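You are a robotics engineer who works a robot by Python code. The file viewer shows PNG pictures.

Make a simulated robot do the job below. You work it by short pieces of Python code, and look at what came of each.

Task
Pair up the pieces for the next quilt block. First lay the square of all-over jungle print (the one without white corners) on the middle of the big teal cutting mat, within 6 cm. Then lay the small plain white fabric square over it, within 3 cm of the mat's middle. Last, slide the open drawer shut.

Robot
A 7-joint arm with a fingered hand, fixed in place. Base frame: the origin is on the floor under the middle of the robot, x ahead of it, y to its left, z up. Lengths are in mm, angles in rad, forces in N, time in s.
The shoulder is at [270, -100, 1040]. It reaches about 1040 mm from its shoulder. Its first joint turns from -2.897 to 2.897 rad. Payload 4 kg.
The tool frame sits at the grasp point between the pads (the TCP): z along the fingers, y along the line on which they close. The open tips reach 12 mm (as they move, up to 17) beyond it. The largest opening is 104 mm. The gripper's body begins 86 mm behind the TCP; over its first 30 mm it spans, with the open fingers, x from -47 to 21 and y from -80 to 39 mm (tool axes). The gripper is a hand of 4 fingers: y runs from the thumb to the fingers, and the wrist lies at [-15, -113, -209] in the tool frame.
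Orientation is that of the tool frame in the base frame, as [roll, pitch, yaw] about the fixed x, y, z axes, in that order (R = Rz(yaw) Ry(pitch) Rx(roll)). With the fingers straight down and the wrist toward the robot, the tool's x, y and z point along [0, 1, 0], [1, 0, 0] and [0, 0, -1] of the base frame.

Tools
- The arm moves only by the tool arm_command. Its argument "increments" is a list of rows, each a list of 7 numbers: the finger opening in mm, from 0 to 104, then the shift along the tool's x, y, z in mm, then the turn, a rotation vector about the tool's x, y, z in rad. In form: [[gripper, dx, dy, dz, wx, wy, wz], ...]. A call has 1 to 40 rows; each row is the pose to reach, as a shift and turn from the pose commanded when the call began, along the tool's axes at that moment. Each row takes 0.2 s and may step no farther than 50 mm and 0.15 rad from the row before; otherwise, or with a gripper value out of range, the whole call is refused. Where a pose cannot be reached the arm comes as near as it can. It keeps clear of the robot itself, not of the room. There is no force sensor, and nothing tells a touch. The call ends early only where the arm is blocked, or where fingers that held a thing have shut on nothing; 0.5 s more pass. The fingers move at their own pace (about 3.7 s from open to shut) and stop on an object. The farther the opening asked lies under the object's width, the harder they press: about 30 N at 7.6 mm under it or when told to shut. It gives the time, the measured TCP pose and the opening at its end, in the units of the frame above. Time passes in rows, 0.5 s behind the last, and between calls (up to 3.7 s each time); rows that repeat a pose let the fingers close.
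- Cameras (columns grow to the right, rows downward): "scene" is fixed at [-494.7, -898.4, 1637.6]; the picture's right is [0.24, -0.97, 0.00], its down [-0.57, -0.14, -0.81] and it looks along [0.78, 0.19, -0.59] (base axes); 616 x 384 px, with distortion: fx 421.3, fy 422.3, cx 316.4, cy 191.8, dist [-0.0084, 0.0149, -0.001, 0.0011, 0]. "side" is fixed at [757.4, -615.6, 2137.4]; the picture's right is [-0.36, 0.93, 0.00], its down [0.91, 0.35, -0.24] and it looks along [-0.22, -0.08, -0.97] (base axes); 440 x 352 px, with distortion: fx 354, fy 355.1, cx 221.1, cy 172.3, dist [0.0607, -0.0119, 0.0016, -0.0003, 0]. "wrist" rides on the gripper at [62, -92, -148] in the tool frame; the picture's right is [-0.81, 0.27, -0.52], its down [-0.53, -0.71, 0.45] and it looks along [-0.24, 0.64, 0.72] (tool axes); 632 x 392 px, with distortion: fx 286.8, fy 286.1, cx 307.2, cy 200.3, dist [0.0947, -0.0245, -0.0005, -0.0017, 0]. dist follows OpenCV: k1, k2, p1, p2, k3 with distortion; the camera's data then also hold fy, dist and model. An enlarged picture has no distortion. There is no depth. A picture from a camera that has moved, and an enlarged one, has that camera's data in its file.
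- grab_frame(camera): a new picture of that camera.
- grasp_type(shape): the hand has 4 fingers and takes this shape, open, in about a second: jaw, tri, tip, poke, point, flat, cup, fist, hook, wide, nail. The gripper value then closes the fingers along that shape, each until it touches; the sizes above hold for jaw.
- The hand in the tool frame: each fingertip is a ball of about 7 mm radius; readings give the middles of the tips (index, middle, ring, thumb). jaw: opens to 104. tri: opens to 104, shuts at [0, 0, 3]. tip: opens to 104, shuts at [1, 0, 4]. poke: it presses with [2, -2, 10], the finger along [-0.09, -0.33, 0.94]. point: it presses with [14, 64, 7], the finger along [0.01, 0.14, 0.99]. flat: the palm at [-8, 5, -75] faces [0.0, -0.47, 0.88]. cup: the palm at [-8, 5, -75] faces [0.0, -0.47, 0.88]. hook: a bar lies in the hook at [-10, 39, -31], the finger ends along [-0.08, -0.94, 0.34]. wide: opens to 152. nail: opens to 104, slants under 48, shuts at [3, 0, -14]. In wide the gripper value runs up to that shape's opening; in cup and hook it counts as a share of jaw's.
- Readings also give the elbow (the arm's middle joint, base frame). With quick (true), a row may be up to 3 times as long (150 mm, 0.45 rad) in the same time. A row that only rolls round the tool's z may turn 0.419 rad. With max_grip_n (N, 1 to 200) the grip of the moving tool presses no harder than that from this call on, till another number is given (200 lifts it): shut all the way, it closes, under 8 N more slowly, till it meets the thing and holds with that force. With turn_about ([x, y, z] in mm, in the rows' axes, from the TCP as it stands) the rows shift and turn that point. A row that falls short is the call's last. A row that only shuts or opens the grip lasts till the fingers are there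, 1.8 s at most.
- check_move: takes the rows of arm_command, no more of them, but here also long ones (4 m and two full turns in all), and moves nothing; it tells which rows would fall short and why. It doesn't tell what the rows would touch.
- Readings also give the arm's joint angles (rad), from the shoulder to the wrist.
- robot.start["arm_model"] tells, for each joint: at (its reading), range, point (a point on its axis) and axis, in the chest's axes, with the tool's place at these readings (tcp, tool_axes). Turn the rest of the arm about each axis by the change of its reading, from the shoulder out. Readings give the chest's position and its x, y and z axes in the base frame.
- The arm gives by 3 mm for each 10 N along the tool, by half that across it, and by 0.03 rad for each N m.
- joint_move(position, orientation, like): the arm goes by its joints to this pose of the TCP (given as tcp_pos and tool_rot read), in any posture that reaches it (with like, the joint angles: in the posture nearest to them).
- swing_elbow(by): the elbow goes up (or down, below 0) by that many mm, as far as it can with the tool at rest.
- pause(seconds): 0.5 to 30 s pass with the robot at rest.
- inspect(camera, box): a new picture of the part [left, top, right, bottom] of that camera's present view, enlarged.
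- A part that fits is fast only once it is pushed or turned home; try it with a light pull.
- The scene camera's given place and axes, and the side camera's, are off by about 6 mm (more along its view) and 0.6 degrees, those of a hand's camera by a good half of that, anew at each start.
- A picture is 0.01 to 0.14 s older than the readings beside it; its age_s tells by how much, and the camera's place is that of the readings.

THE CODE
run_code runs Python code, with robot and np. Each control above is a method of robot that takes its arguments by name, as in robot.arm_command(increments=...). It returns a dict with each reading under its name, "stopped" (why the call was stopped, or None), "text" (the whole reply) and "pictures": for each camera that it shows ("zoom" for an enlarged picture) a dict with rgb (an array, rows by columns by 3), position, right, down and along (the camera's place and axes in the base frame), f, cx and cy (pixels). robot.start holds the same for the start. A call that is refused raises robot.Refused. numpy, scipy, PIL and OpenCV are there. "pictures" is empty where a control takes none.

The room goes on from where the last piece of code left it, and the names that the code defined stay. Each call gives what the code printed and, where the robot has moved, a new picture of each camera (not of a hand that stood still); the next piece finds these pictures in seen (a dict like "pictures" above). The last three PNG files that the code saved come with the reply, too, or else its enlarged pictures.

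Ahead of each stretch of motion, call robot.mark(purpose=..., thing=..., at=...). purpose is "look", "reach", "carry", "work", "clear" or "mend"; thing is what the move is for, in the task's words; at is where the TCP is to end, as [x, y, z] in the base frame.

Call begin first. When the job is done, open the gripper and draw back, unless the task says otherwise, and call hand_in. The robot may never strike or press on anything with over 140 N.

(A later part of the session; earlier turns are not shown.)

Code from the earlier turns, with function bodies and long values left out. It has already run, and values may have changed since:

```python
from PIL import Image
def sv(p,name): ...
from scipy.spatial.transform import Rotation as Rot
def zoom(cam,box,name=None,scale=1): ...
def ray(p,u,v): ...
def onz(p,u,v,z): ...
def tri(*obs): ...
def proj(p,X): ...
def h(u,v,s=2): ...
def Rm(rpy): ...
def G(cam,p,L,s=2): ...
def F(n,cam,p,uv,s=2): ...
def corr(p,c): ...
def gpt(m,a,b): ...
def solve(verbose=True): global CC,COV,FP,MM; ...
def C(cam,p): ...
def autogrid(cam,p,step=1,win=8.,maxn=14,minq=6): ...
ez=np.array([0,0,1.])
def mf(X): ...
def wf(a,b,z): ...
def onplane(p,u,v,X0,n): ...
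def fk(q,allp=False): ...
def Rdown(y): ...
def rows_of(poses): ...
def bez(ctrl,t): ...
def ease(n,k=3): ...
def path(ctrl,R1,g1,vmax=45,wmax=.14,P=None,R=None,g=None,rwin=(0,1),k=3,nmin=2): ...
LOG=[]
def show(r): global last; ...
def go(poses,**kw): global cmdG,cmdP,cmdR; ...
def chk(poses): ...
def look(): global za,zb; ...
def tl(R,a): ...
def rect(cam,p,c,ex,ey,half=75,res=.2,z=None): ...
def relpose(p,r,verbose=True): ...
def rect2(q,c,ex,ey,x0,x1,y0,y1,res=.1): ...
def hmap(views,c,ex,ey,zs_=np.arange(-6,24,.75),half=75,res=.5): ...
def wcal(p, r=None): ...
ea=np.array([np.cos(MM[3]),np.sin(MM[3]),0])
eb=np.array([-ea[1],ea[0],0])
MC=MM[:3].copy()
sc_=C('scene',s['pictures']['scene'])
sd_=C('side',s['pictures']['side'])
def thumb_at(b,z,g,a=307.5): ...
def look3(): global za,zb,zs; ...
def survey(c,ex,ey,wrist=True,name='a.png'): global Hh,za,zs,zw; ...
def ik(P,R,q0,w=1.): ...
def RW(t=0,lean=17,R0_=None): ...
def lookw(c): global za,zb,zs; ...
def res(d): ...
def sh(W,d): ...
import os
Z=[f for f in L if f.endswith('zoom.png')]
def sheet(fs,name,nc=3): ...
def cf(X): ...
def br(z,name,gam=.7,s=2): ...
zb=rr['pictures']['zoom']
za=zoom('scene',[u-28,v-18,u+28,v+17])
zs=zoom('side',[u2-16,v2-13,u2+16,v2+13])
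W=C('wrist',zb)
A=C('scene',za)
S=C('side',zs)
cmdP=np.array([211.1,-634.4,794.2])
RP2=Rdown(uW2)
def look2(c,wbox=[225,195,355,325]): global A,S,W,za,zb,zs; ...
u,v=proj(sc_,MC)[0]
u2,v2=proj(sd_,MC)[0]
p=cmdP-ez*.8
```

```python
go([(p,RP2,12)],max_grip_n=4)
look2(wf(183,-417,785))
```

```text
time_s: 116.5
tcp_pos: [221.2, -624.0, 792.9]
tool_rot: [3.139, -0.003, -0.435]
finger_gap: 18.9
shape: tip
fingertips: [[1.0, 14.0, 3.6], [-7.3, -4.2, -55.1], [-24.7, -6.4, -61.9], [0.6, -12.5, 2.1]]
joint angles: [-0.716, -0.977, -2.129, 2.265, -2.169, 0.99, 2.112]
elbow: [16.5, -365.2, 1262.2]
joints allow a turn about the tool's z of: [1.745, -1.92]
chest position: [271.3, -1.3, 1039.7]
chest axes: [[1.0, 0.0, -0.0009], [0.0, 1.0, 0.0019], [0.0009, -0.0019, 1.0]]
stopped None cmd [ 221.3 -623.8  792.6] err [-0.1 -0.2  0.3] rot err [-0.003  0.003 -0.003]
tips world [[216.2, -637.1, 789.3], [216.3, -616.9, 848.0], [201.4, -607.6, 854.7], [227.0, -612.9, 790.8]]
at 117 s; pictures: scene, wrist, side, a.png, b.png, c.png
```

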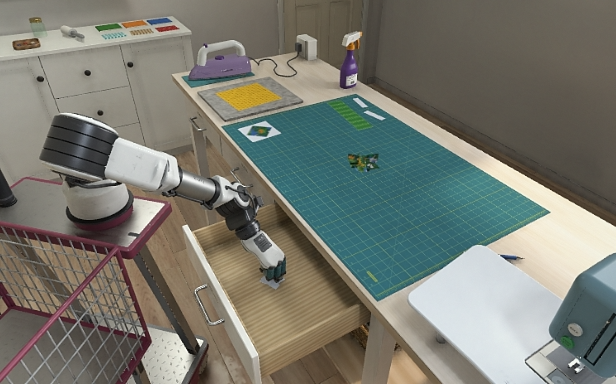

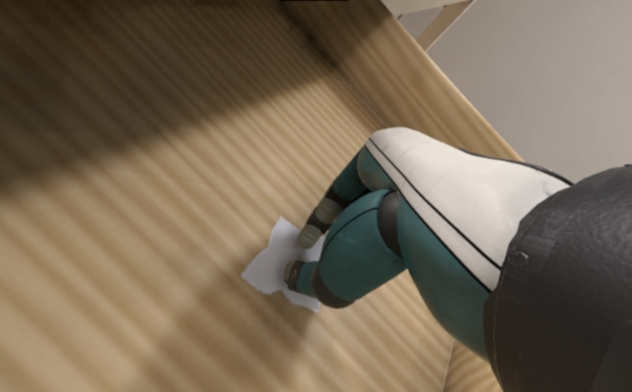

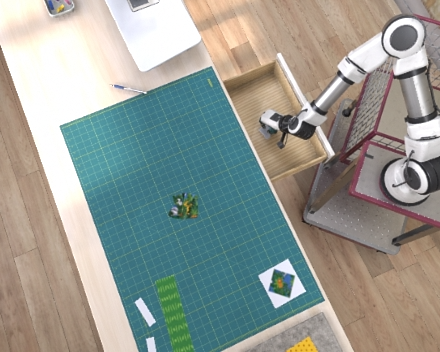

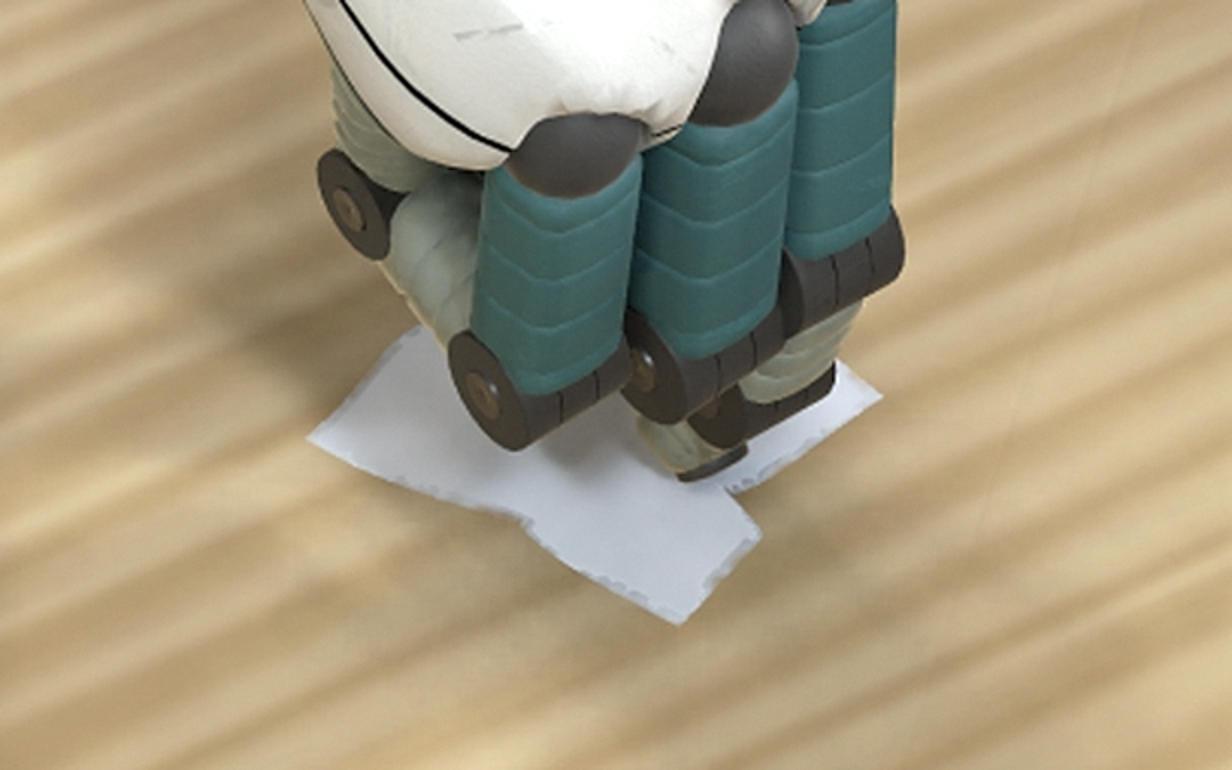

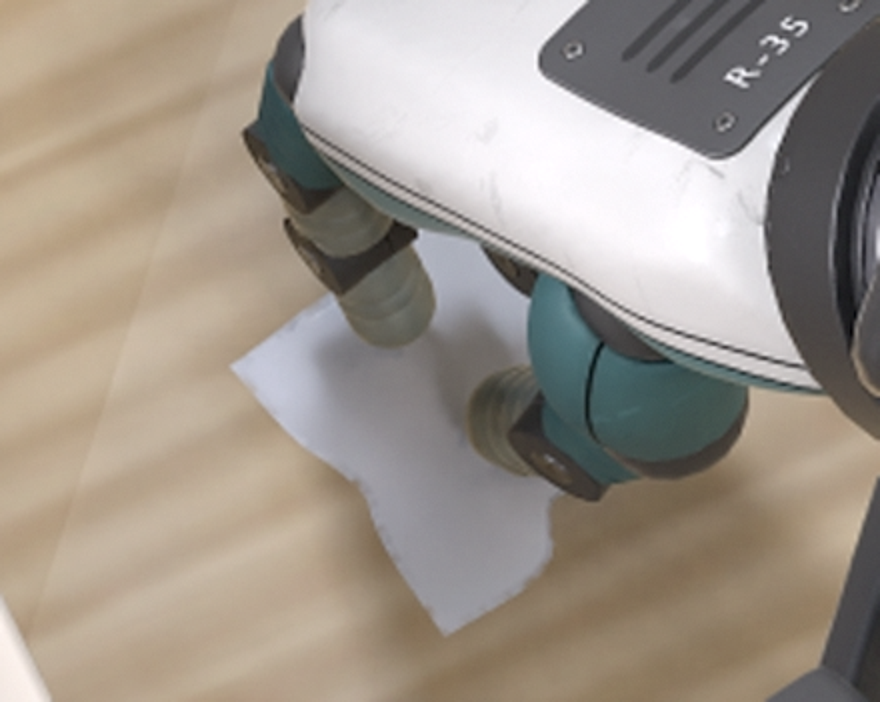

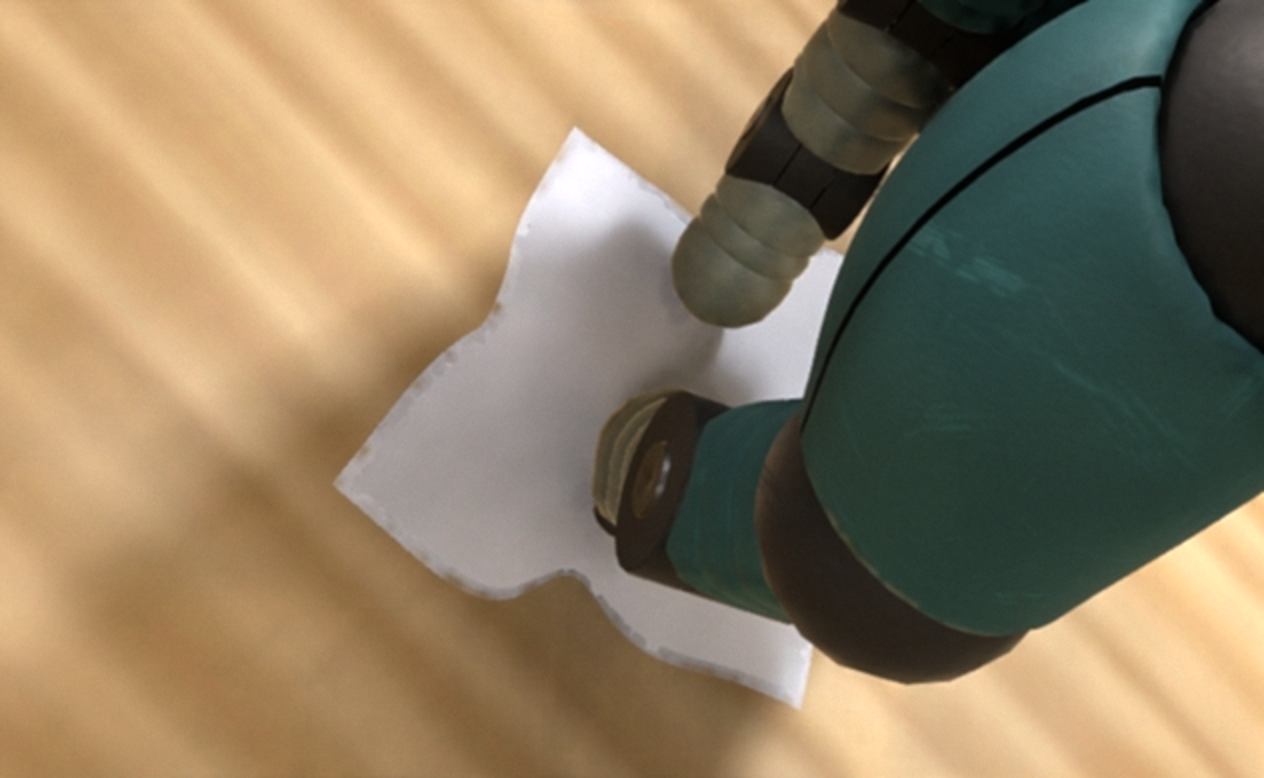

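```python
p=p-ez*.5;R=tl(RP2,-.02)
go([(p,R,12),(p,R,0)],max_grip_n=6)
look2(wf(183,-417,785))
```

```text
time_s: 118.2
tcp_pos: [222.8, -622.3, 791.6]
tool_rot: [3.126, 0.0, -0.434]
finger_gap: 9.9
shape: tip
fingertips: [[2.1, 6.1, 2.4], [-7.7, -2.5, -58.7], [-25.6, -3.5, -66.7], [0.3, -5.7, 0.7]]
joint angles: [-0.719, -0.981, -2.129, 2.274, -2.19, 1.005, 2.126]
elbow: [16.4, -367.7, 1260.6]
joints allow a turn about the tool's z of: [1.745, -1.92]
chest position: [271.3, -1.0, 1039.7]
chest axes: [[1.0, 0.0, -0.0009], [0.0, 1.0, 0.0017], [0.0009, -0.0017, 1.0]]
stopped None cmd [ 221.3 -623.8  792.1] err [ 1.5  1.5 -0.5] rot err [ 0.004  0.    -0.004]
tips world [[222.1, -628.8, 789.3], [217.2, -616.0, 850.3], [201.5, -607.4, 858.2], [225.5, -617.3, 790.8]]
at 118 s; pictures: scene, wrist, side, a.png, b.png, c.png
```

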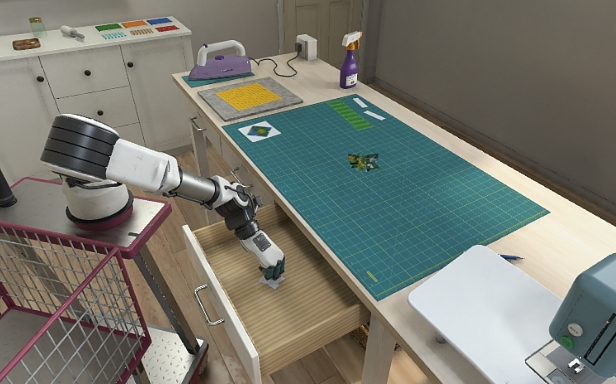

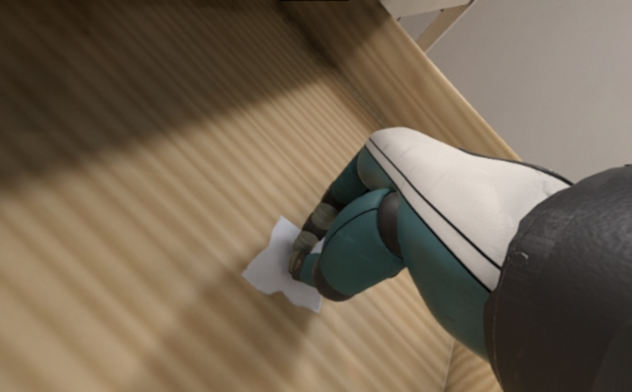

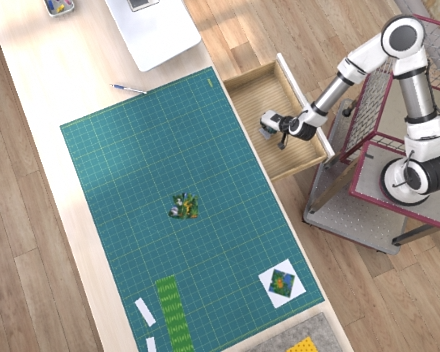

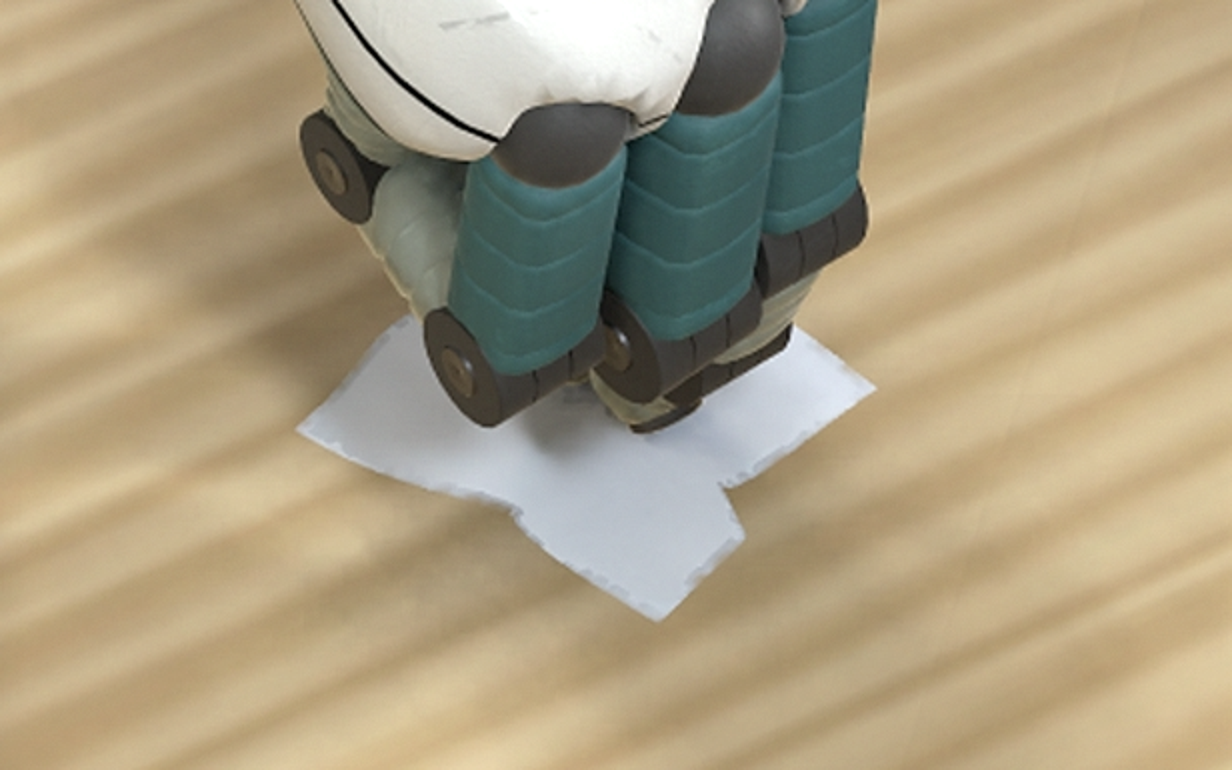

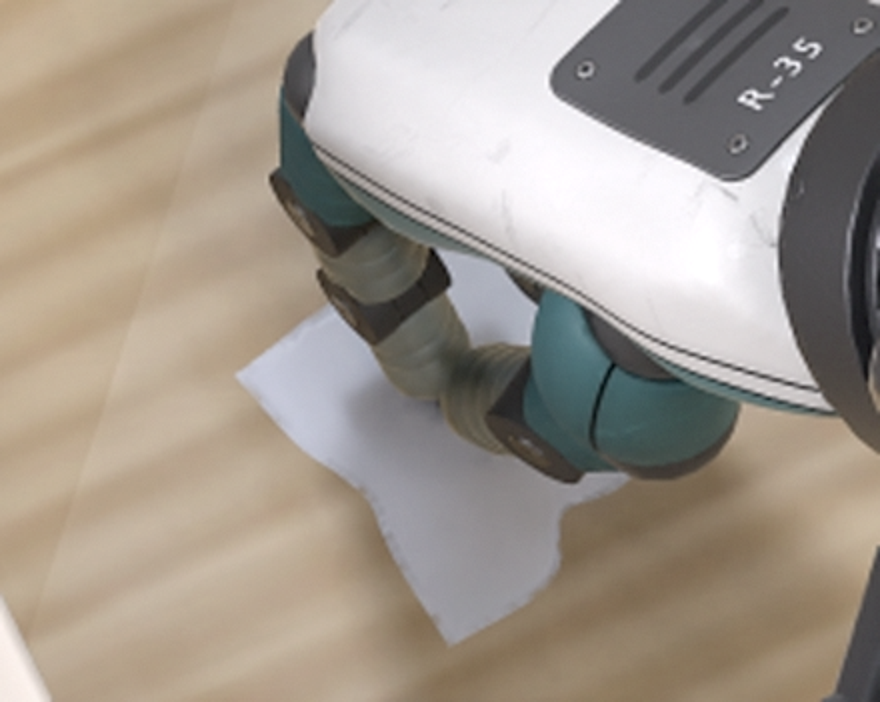

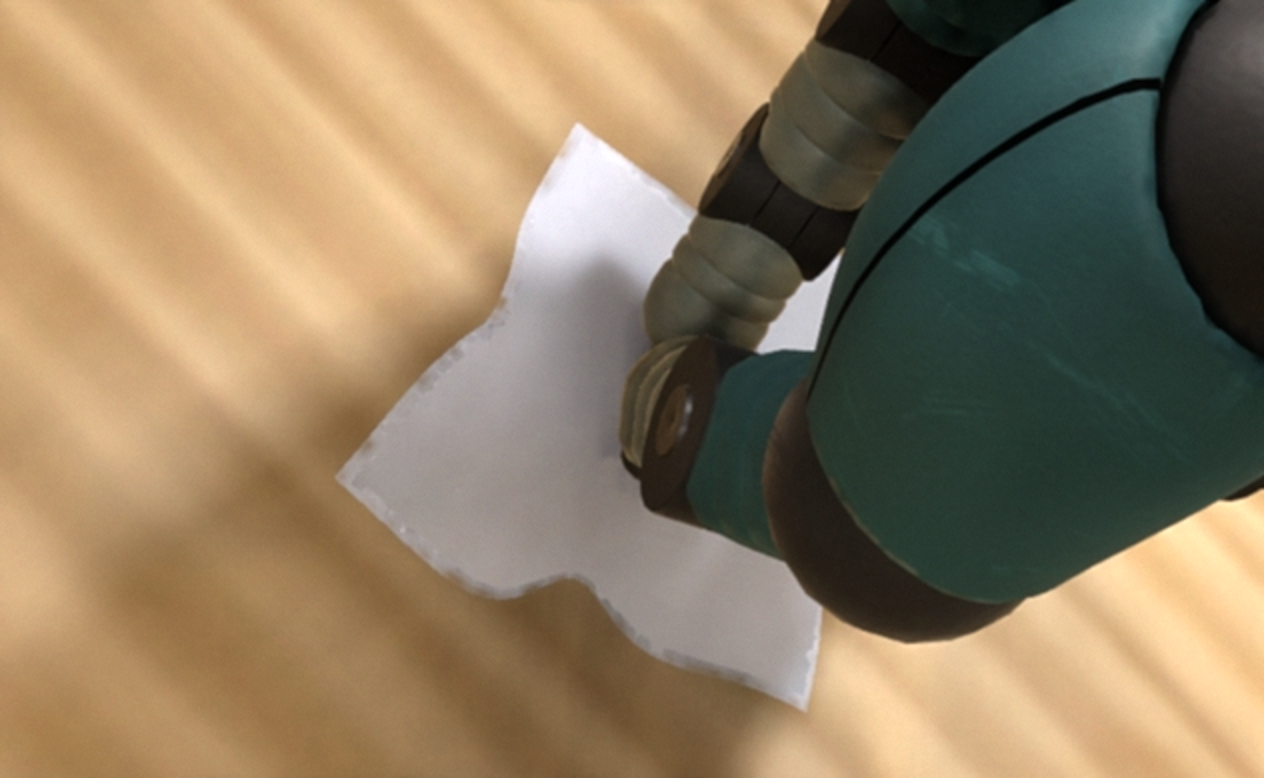

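```python
q=p+ez*18
robot.mark(purpose='carry',thing='small plain white fabric square',at=q.tolist())
go([(p+ez*z,R,0) for z in (2,6,11,15.5,18)])
look2(wf(183,-417,790))
```

```text
time_s: 119.5
tcp_pos: [221.1, -623.2, 804.8]
tool_rot: [3.12, -0.002, -0.433]
finger_gap: 0.2
shape: tip
fingertips: [[0.5, 6.5, 4.2], [-9.0, -3.4, -47.9], [-25.3, -6.3, -56.8], [0.2, -5.4, 3.0]]
joint angles: [-0.71, -0.946, -2.117, 2.281, -2.169, 0.99, 2.126]
elbow: [21.0, -359.6, 1268.6]
joints allow a turn about the tool's z of: [1.745, -1.92]
chest position: [271.3, -1.4, 1039.7]
chest axes: [[1.0, 0.0, -0.001], [0.0, 1.0, 0.002], [0.001, -0.002, 1.0]]
stopped in row 5: the held thing left the tool; the commanded pose is now the measured one
stopped stopped in row 5: the held thing left the tool; the commanded pose is now the measured one cmd [ 221.3 -623.8  810.1] err [-0.2  0.6 -5.3] rot err [-0.002  0.002 -0.005]
tips world [[218.8, -629.4, 800.7], [214.7, -615.4, 852.6], [201.2, -605.7, 861.4], [223.5, -618.4, 801.7]]
at 119 s; pictures: scene, wrist, side, a.png, b.png, c.png
```

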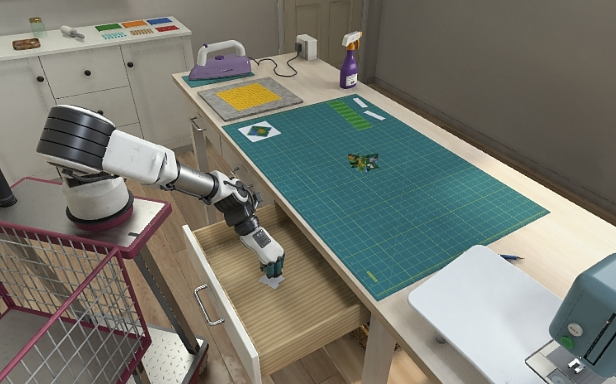

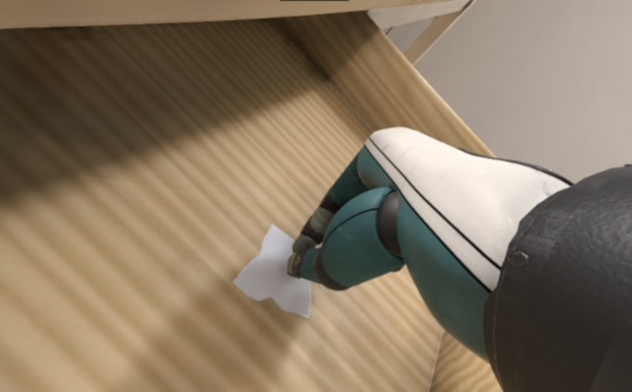

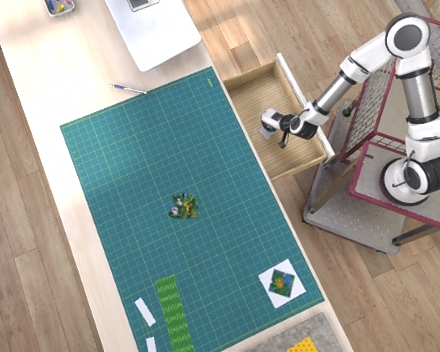

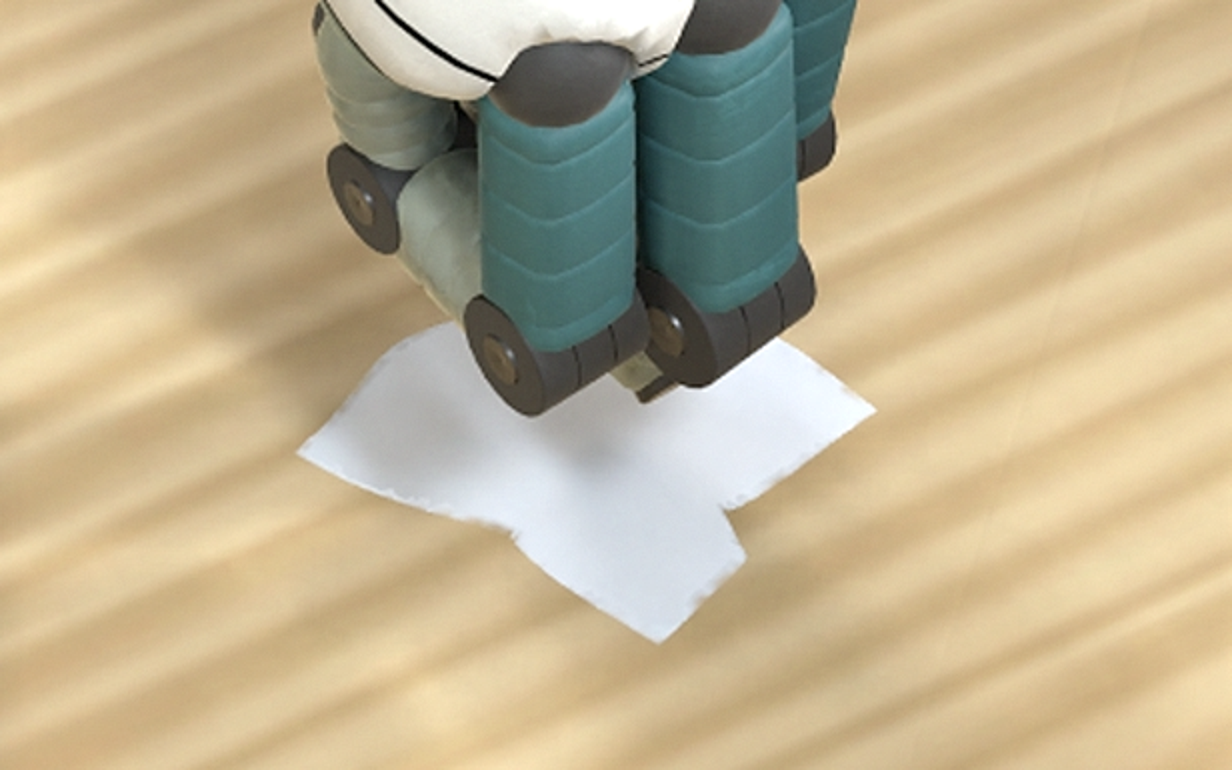

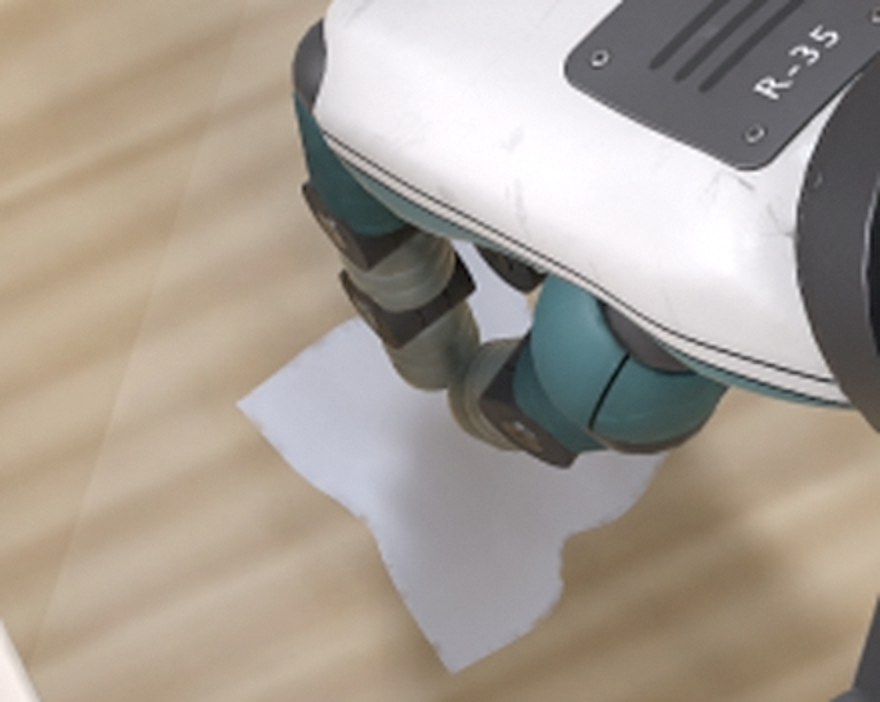

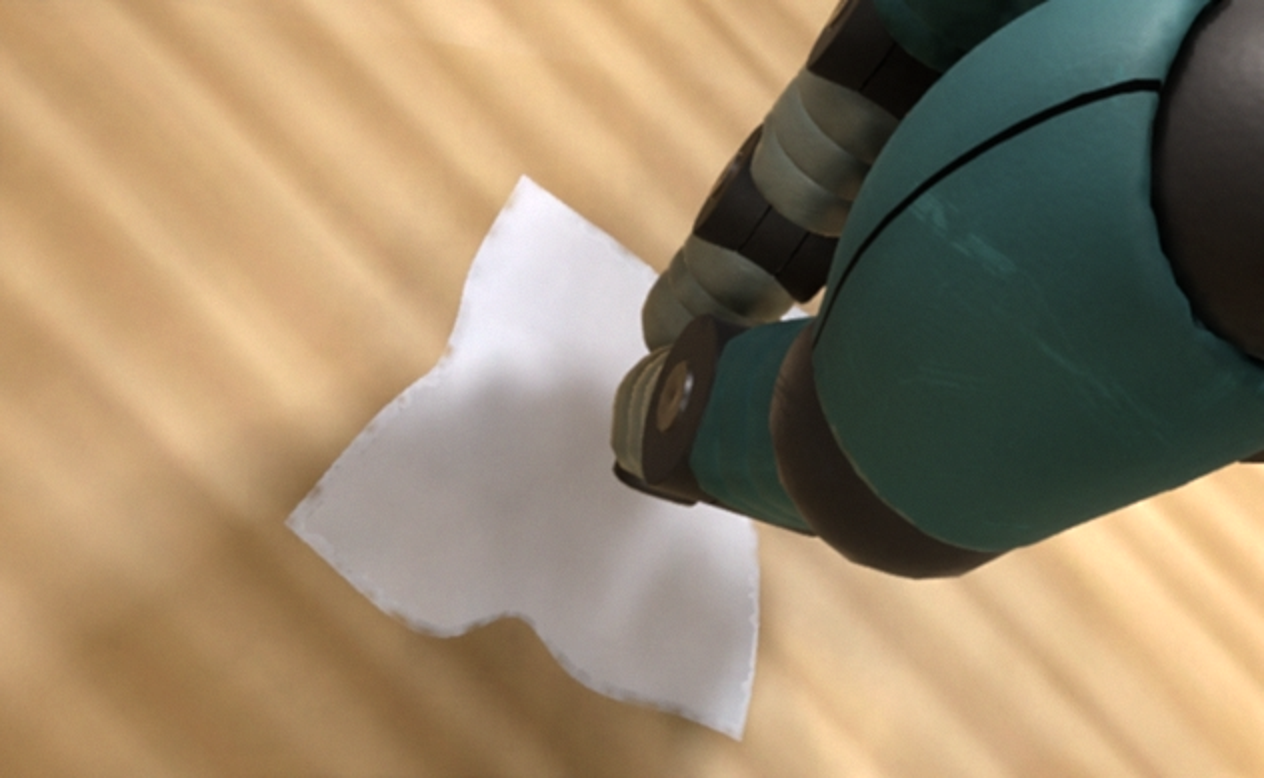

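```python
import cv2
def contour(z,seed,thr=.0):
    a=cv2.GaussianBlur(np.asarray(z['rgb']).astype(np.float32),(0,0),.8)
    s=(a[...,2]+1)/(a[...,0]+1)
    s=cv2.resize(s,None,fx=2,fy=2,interpolation=cv2.INTER_CUBIC)
    g=cv2.resize((a[...,1]+1)/(a[...,0]+1),None,fx=2,fy=2,interpolation=cv2.INTER_CUBIC)
    m=((s>thr)&(g<1.15)).astype(np.uint8);m=cv2.morphologyEx(m,cv2.MORPH_OPEN,np.ones((3,3)))
    n,lab=cv2.connectedComponents(m);m=(lab==lab[seed[1],seed[0]]).astype(np.uint8)
    c=max(cv2.findContours(m,cv2.RETR_EXTERNAL,cv2.CHAIN_APPROX_NONE)[0],key=len)[:,0,:].astype(float)
    return c
def seg(c,p,q):
    i=np.argmin(np.linalg.norm(c-p,axis=1));j=np.argmin(np.linalg.norm(c-q,axis=1));n=len(c)
    f=[(i+k)%n for k in range((j-i)%n+1)];b=[(i-k)%n for k in range((i-j)%n+1)]
    return c[f if len(f)<len(b) else b]
def edge3d(c1,s1,c2,s2,step=18,zs_=np.arange(776,808,.25)):
    out=[]
    for u,v in s1[::step]:
        o,d=ray(c1,*h(u,v));Xs=o+np.outer((zs_-o[2])/d[2],d)
        pp=(proj(c2,Xs)+.5)*2-.5
        D=np.linalg.norm(pp[:,None]-s2[None],axis=2).min(1);k=D.argmin()
        out.append((cf(Xs[k]).tolist(),round(float(D[k]),1)))
    return out
cA=contour(za,(640,540),.85);cS=contour(zs,(470,560),.88);cWr=contour(zb,(480,500),.74)
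print('front');[print(x) for x in edge3d(A,seg(cA,(297,454),(515,530)),W,seg(cWr,(742,742),(752,520)))]
print('thumb');[print(x) for x in edge3d(A,seg(cA,(297,454),(450,324)),W,seg(cWr,(742,742),(440,637)))]
print('left');[print(x) for x in edge3d(A,seg(cA,(876,410),(782,340)),S,seg(cS,(237,404),(400,590)))]
print('index');[print(x) for x in edge3d(A,seg(cA,(876,410),(724,510)),S,seg(cS,(237,404),(360,318)))];
```

```text
front
([-33.0, -30.9, 0.6], 6.7)
([-30.1, -30.2, 0.6], 0.6)
([-27.5, -29.4, 0.7], 0.7)
([-24.9, -28.5, 0.6], 0.3)
([-22.8, -27.3, 0.7], 0.8)
([-20.5, -26.2, 0.6], 0.4)
([-18.3, -25.1, 0.6], 0.4)
([-16.2, -24.0, 0.6], 0.6)
([-14.1, -22.8, 0.9], 0.8)
([-12.0, -21.6, 0.9], 0.7)
([-10.3, -20.1, 1.1], 0.8)
([-8.9, -18.5, 0.4], 10.1)
thumb
([-33.0, -30.9, 0.6], 6.6)
([-33.7, -28.7, 1.7], 0.5)
([-34.5, -25.5, 1.4], 0.9)
([-35.3, -22.8, 1.6], 0.2)
([-36.3, -20.2, 1.7], 0.7)
([-37.6, -17.6, 1.9], 0.4)
([-38.9, -14.8, 1.9], 1.0)
([-39.8, -11.8, 1.4], 0.1)
([-39.7, -9.2, 1.1], 1.3)
([-39.4, -6.8, 1.2], 1.0)
left
([3.6, 28.0, -0.6], 0.3)
([1.0, 27.7, -0.4], 0.6)
([-1.9, 27.3, -0.4], 0.2)
([-5.1, 27.1, -0.4], 0.9)
([-8.3, 26.7, -0.4], 0.2)
([-11.2, 26.1, -0.4], 0.7)
index
([3.8, 27.8, -0.4], 0.2)
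([4.1, 25.2, -0.6], 0.6)
([4.4, 22.3, -0.6], 0.4)
([4.9, 19.3, -0.4], 0.6)
([5.3, 16.4, -0.4], 0.6)
([5.6, 13.6, -0.3], 0.4)
([5.7, 10.9, -0.6], 0.7)
([6.0, 8.0, -0.4], 0.6)
([5.8, 5.5, -0.4], 0.3)
at 119 s; pictures: none, as the robot has not moved
```

```python
L=sorted(os.listdir('pics'));ws=[f for f in L if f.endswith('wrist.png')];print(ws[:8])
print(LOG[0][3]['fingertips'],LOG[5][3]['fingertips'],robot.start['fingertips'])
ims=[Image.open('pics/'+f).convert('RGB').crop((240,110,400,360)).resize((640,1000),Image.BICUBIC).point(lambda x:int(255*(x/255)**.7)) for f in ws[:3]]
im=Image.new('RGB',(1920,1000));[im.paste(a,(640*i,0)) for i,a in enumerate(ims)];im.save('a.png')
```

```text
['000_wrist.png', '001_wrist.png', '029_wrist.png', '033_wrist.png', '039_wrist.png', '043_wrist.png', '051_wrist.png', '057_wrist.png']
[[0.0, 57.6, 3.0], [-8.8, -3.4, -43.5], [-24.9, -6.5, -49.1], [-0.5, -59.1, 1.8]] [[8.3, 58.9, 3.3], [-11.1, 56.1, 3.9], [-27.3, 54.0, 2.1], [-0.8, -58.1, 1.5]] [[5.9, 57.8, 2.3], [-11.2, 59.0, 3.5], [-27.5, 59.3, -0.1], [-0.5, -59.1, 1.8]]
at 119 s; pictures: a.png
```

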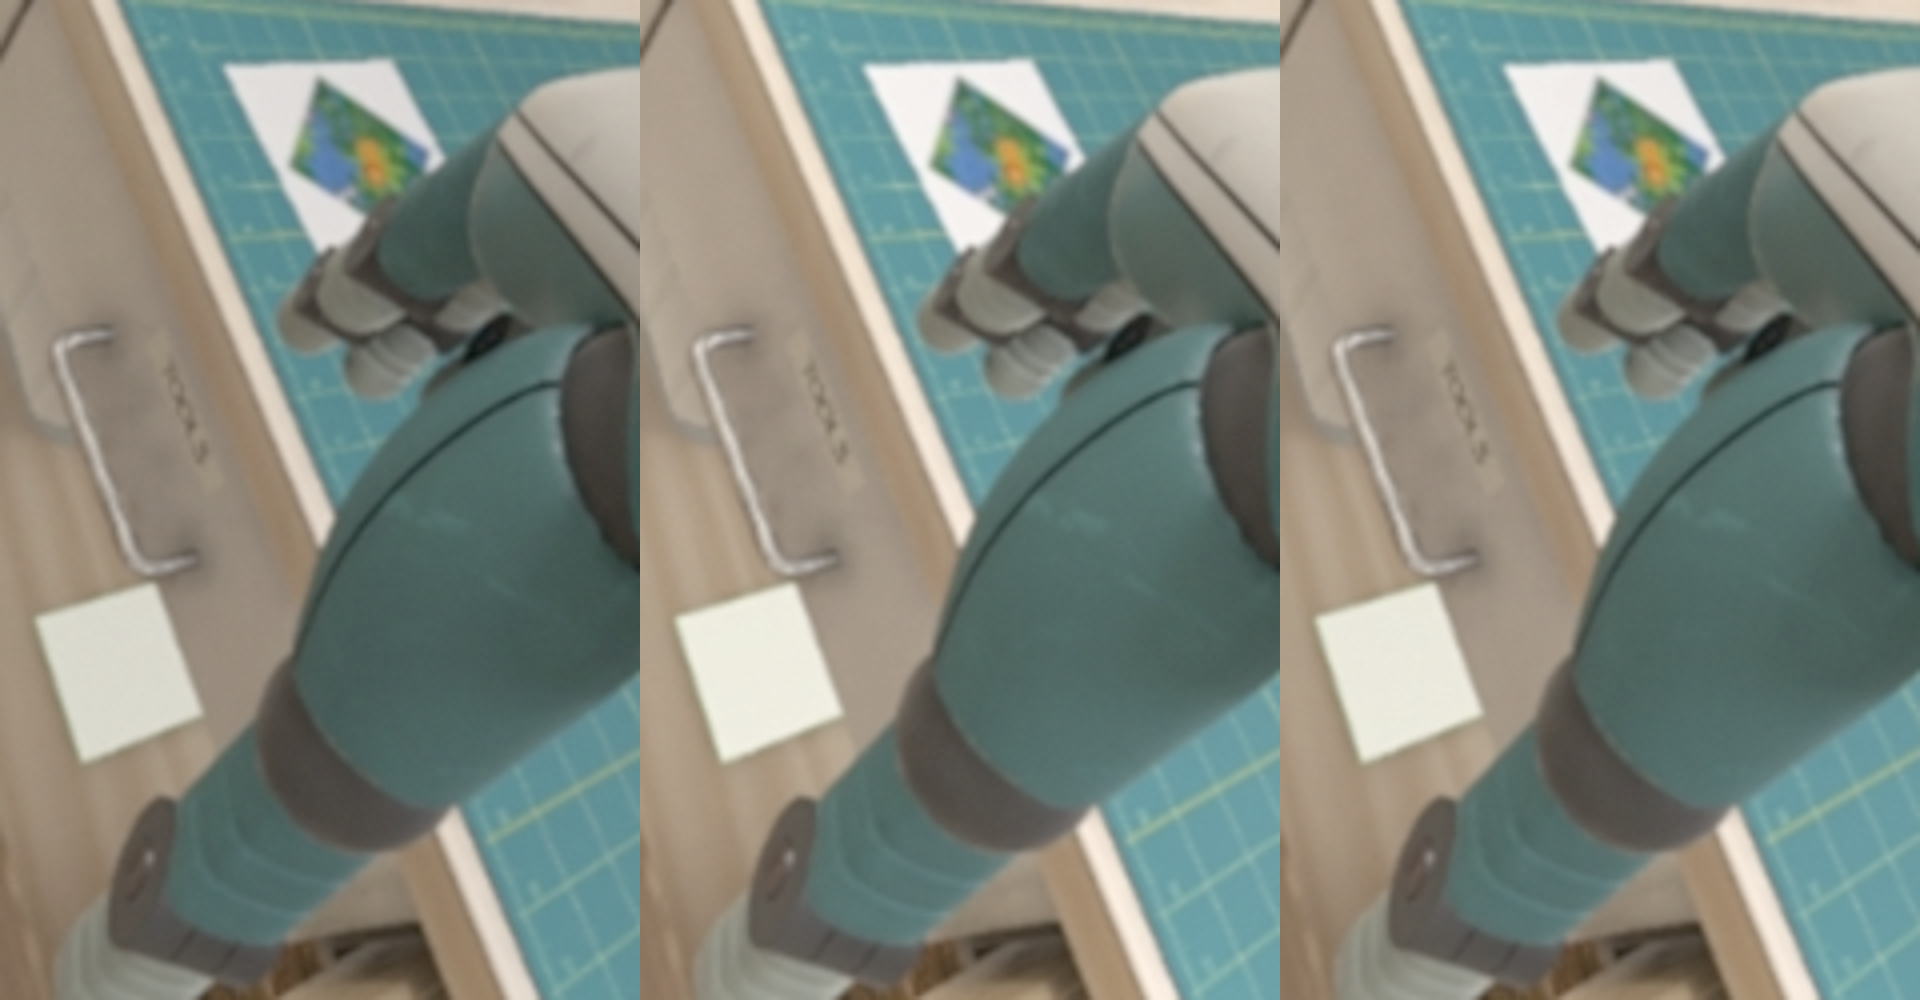

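```python
cmdP=np.array([221.2,-623.5,804.4]);cmdR=tl(RP2,-.02)
I104=np.array([0,58,3.])
def RY(yaw,t=0,lean=0):
    a=np.radians(yaw);y=ea*np.cos(a)+eb*np.sin(a);y[2]=0;y/=np.linalg.norm(y)
    return Rdown(y)@Rot.from_rotvec([t,0,0]).as_matrix()@Rot.from_rotvec([0,-np.radians(lean),0]).as_matrix()
def at_idx(X,R,I=I104): return np.array(X)-R@I
R1=RY(4,.06);X1=wf(187.7,-397.4,786.5);P1=at_idx(X1,R1)
robot.mark(purpose='mend',thing='small plain white fabric square',at=P1.tolist())
ps=path([cmdP+ez*2,P1+ez*16,P1+ez*10],R1,104,vmax=3.6,k=2)
ps=[(p,R,104) for p,R,g in ps]+[(P1+ez*z,R1,104) for z in (7.5,5,2.5,.8,0)]
print(len(ps),[round(p[0][2],1) for p in ps]);chk(ps);go(ps)
look2(wf(183,-417,785),[215,140,375,300])
```

```text
22 [np.float64(805.0), np.float64(805.4), np.float64(805.8), np.float64(806.1), np.float64(806.3), np.float64(806.5), np.float64(806.6), np.float64(806.7), np.float64(806.7), np.float64(806.7), np.float64(806.6), np.float64(806.5), np.float64(806.2), np.float64(805.8), np.float64(805.1), np.float64(804.1), np.float64(803.0), np.float64(800.5), np.float64(798.0), np.float64(795.5), np.float64(793.8), np.float64(793.0)]
22 every row is in reach
fingertips at the last pose, as now bent (base frame): [[263.0, -605.0, 789.0], [260.0, -593.0, 842.0], [250.0, -580.0, 850.0], [271.0, -595.0, 791.0]]
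time_s: 124.2
tcp_pos: [266.7, -598.7, 794.2]
tool_rot: [-3.085, -0.003, -0.714]
finger_gap: 98.5
shape: tip
fingertips: [[0.2, 58.1, 1.7], [-8.4, -3.7, -46.8], [-25.0, -7.1, -55.0], [0.0, -60.6, 1.0]]
joint angles: [-0.85, -0.986, -2.087, 2.265, -1.93, 1.18, 2.337]
elbow: [56.1, -395.7, 1258.4]
joints allow a turn about the tool's z of: [1.571, -2.269]
chest position: [271.4, -1.4, 1039.6]
chest axes: [[1.0, 0.0, -0.001], [0.0, 1.0, 0.002], [0.001, -0.002, 1.0]]
stopped None cmd [ 266.5 -599.5  793. ] err [0.2 0.8 1.2] rot err [-0.003  0.003 -0.005]
tips world [[228.9, -642.6, 789.2], [260.9, -592.3, 841.1], [250.3, -579.2, 849.4], [306.4, -552.9, 796.6]]
at 124 s; pictures: scene, wrist, side, a.png, b.png, c.png
```

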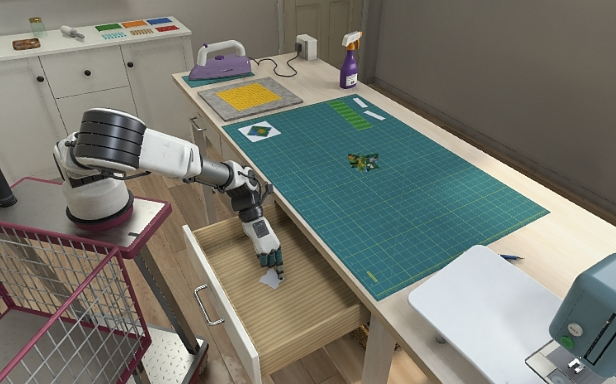

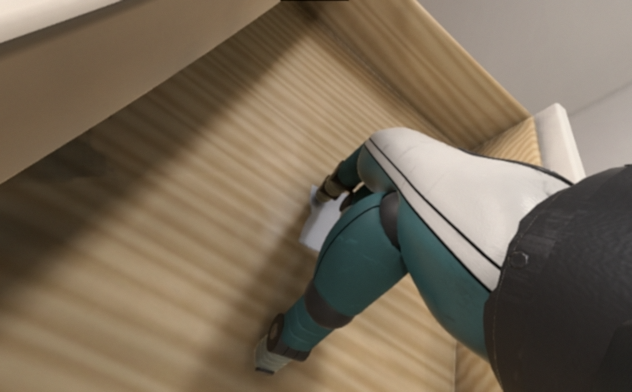

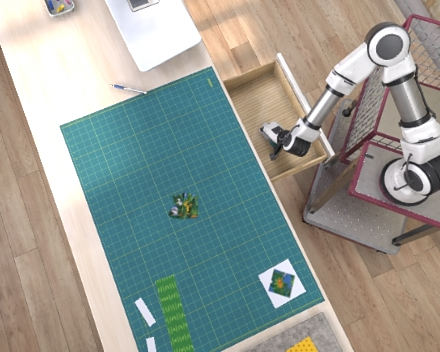

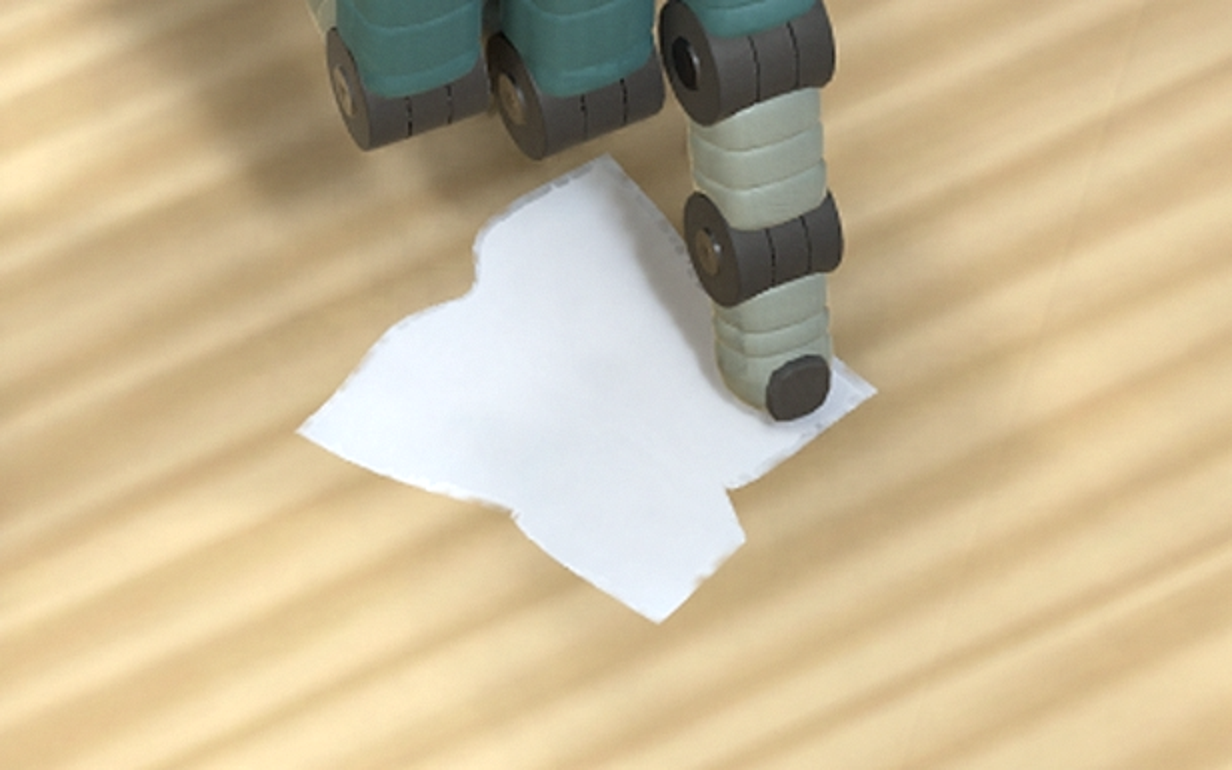

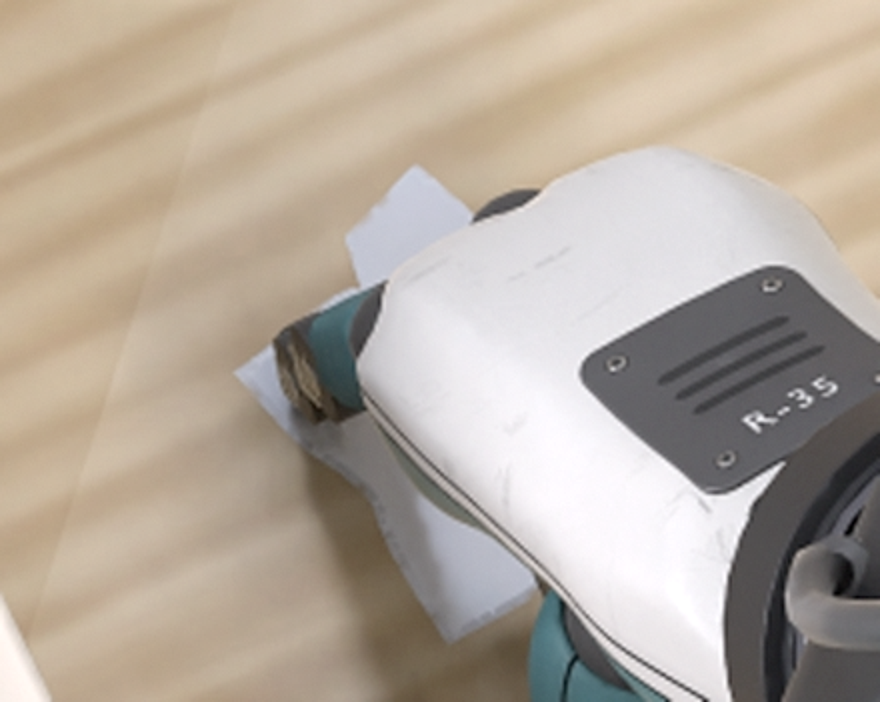

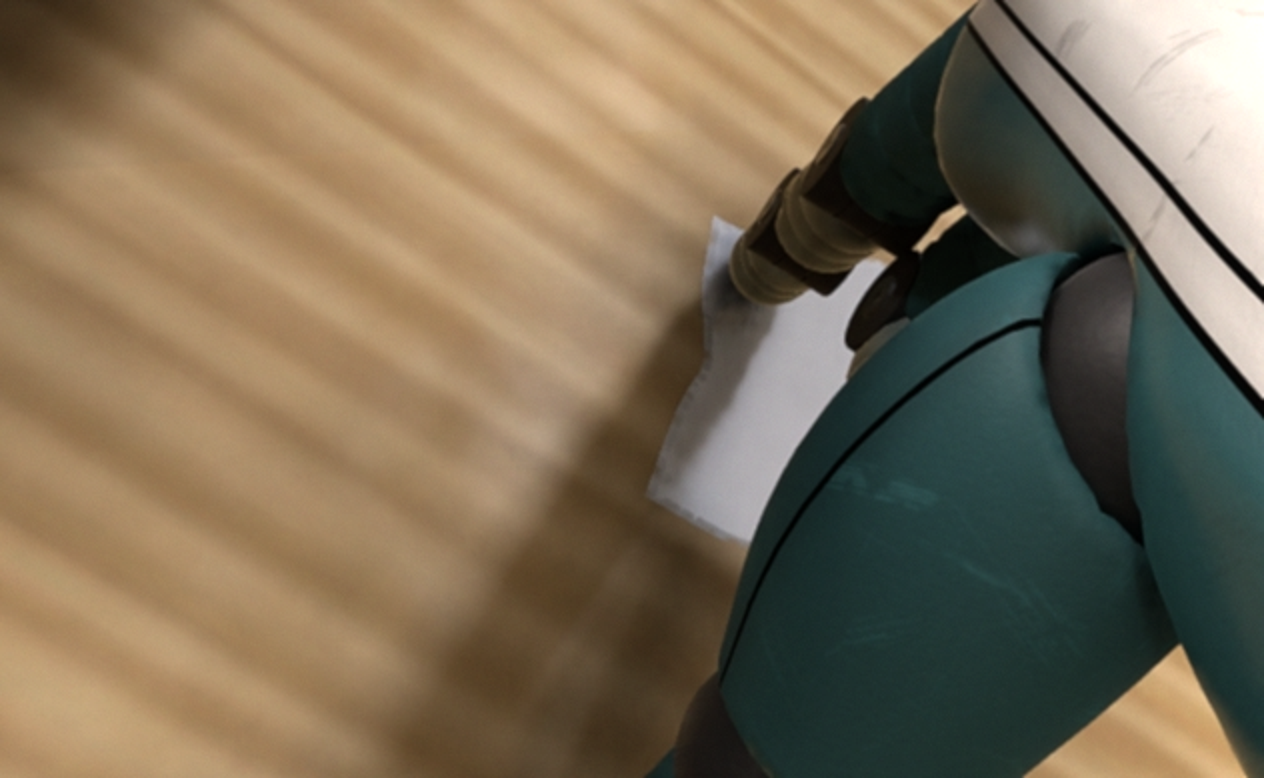

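```python
print(tri((A,*h(772,362)),(W,*h(771,264))))
def slide(s0,s1,n,k=2,g=104):
    s0=np.array(s0,float);s1=np.array(s1,float);out=[]
    for e in ease(n,k):
        s=s0+(s1-s0)*e;R=RY(s[3],s[4],s[5]);out.append((at_idx(wf(*s[:3]),R),R,g))
    return out
s0=(187.7,-397.4,786.5,4,.06,0);s1=(187.7,-430,786.2,-4.5,.06,3.5)
ps=slide(s0,s1,5)
robot.mark(purpose='work',thing='small plain white fabric square',at=ps[-1][0].tolist())
go(ps)
look2(wf(183,-455,785),[215,140,375,300])
```

```text
(array([ 226.8, -642.8,  788.2]), [0.5, 0.5])
time_s: 126.2
tcp_pos: [248.8, -583.2, 794.1]
tool_rot: [-3.086, 0.056, -0.86]
finger_gap: 90.4
shape: tip
fingertips: [[-0.3, 55.8, 3.4], [-8.4, -3.7, -46.8], [-25.0, -7.1, -55.0], [0.0, -60.6, 1.0]]
joint angles: [-0.874, -0.969, -2.11, 2.258, -1.817, 1.248, 2.398]
elbow: [66.8, -400.4, 1265.2]
joints allow a turn about the tool's z of: [1.396, -2.443]
chest position: [271.4, -1.4, 1039.6]
chest axes: [[1.0, 0.0, -0.001], [0.0, 1.0, 0.002], [0.001, -0.002, 1.0]]
stopped None cmd [ 249.6 -582.6  792.7] err [-0.8 -0.6  1.4] rot err [-0.005  0.005 -0.004]
tips world [[206.3, -618.9, 787.6], [245.9, -578.1, 841.4], [237.6, -564.0, 850.7], [294.8, -543.8, 796.5]]
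at 129 s; pictures: scene, wrist, side, a.png, b.png, c.png
```

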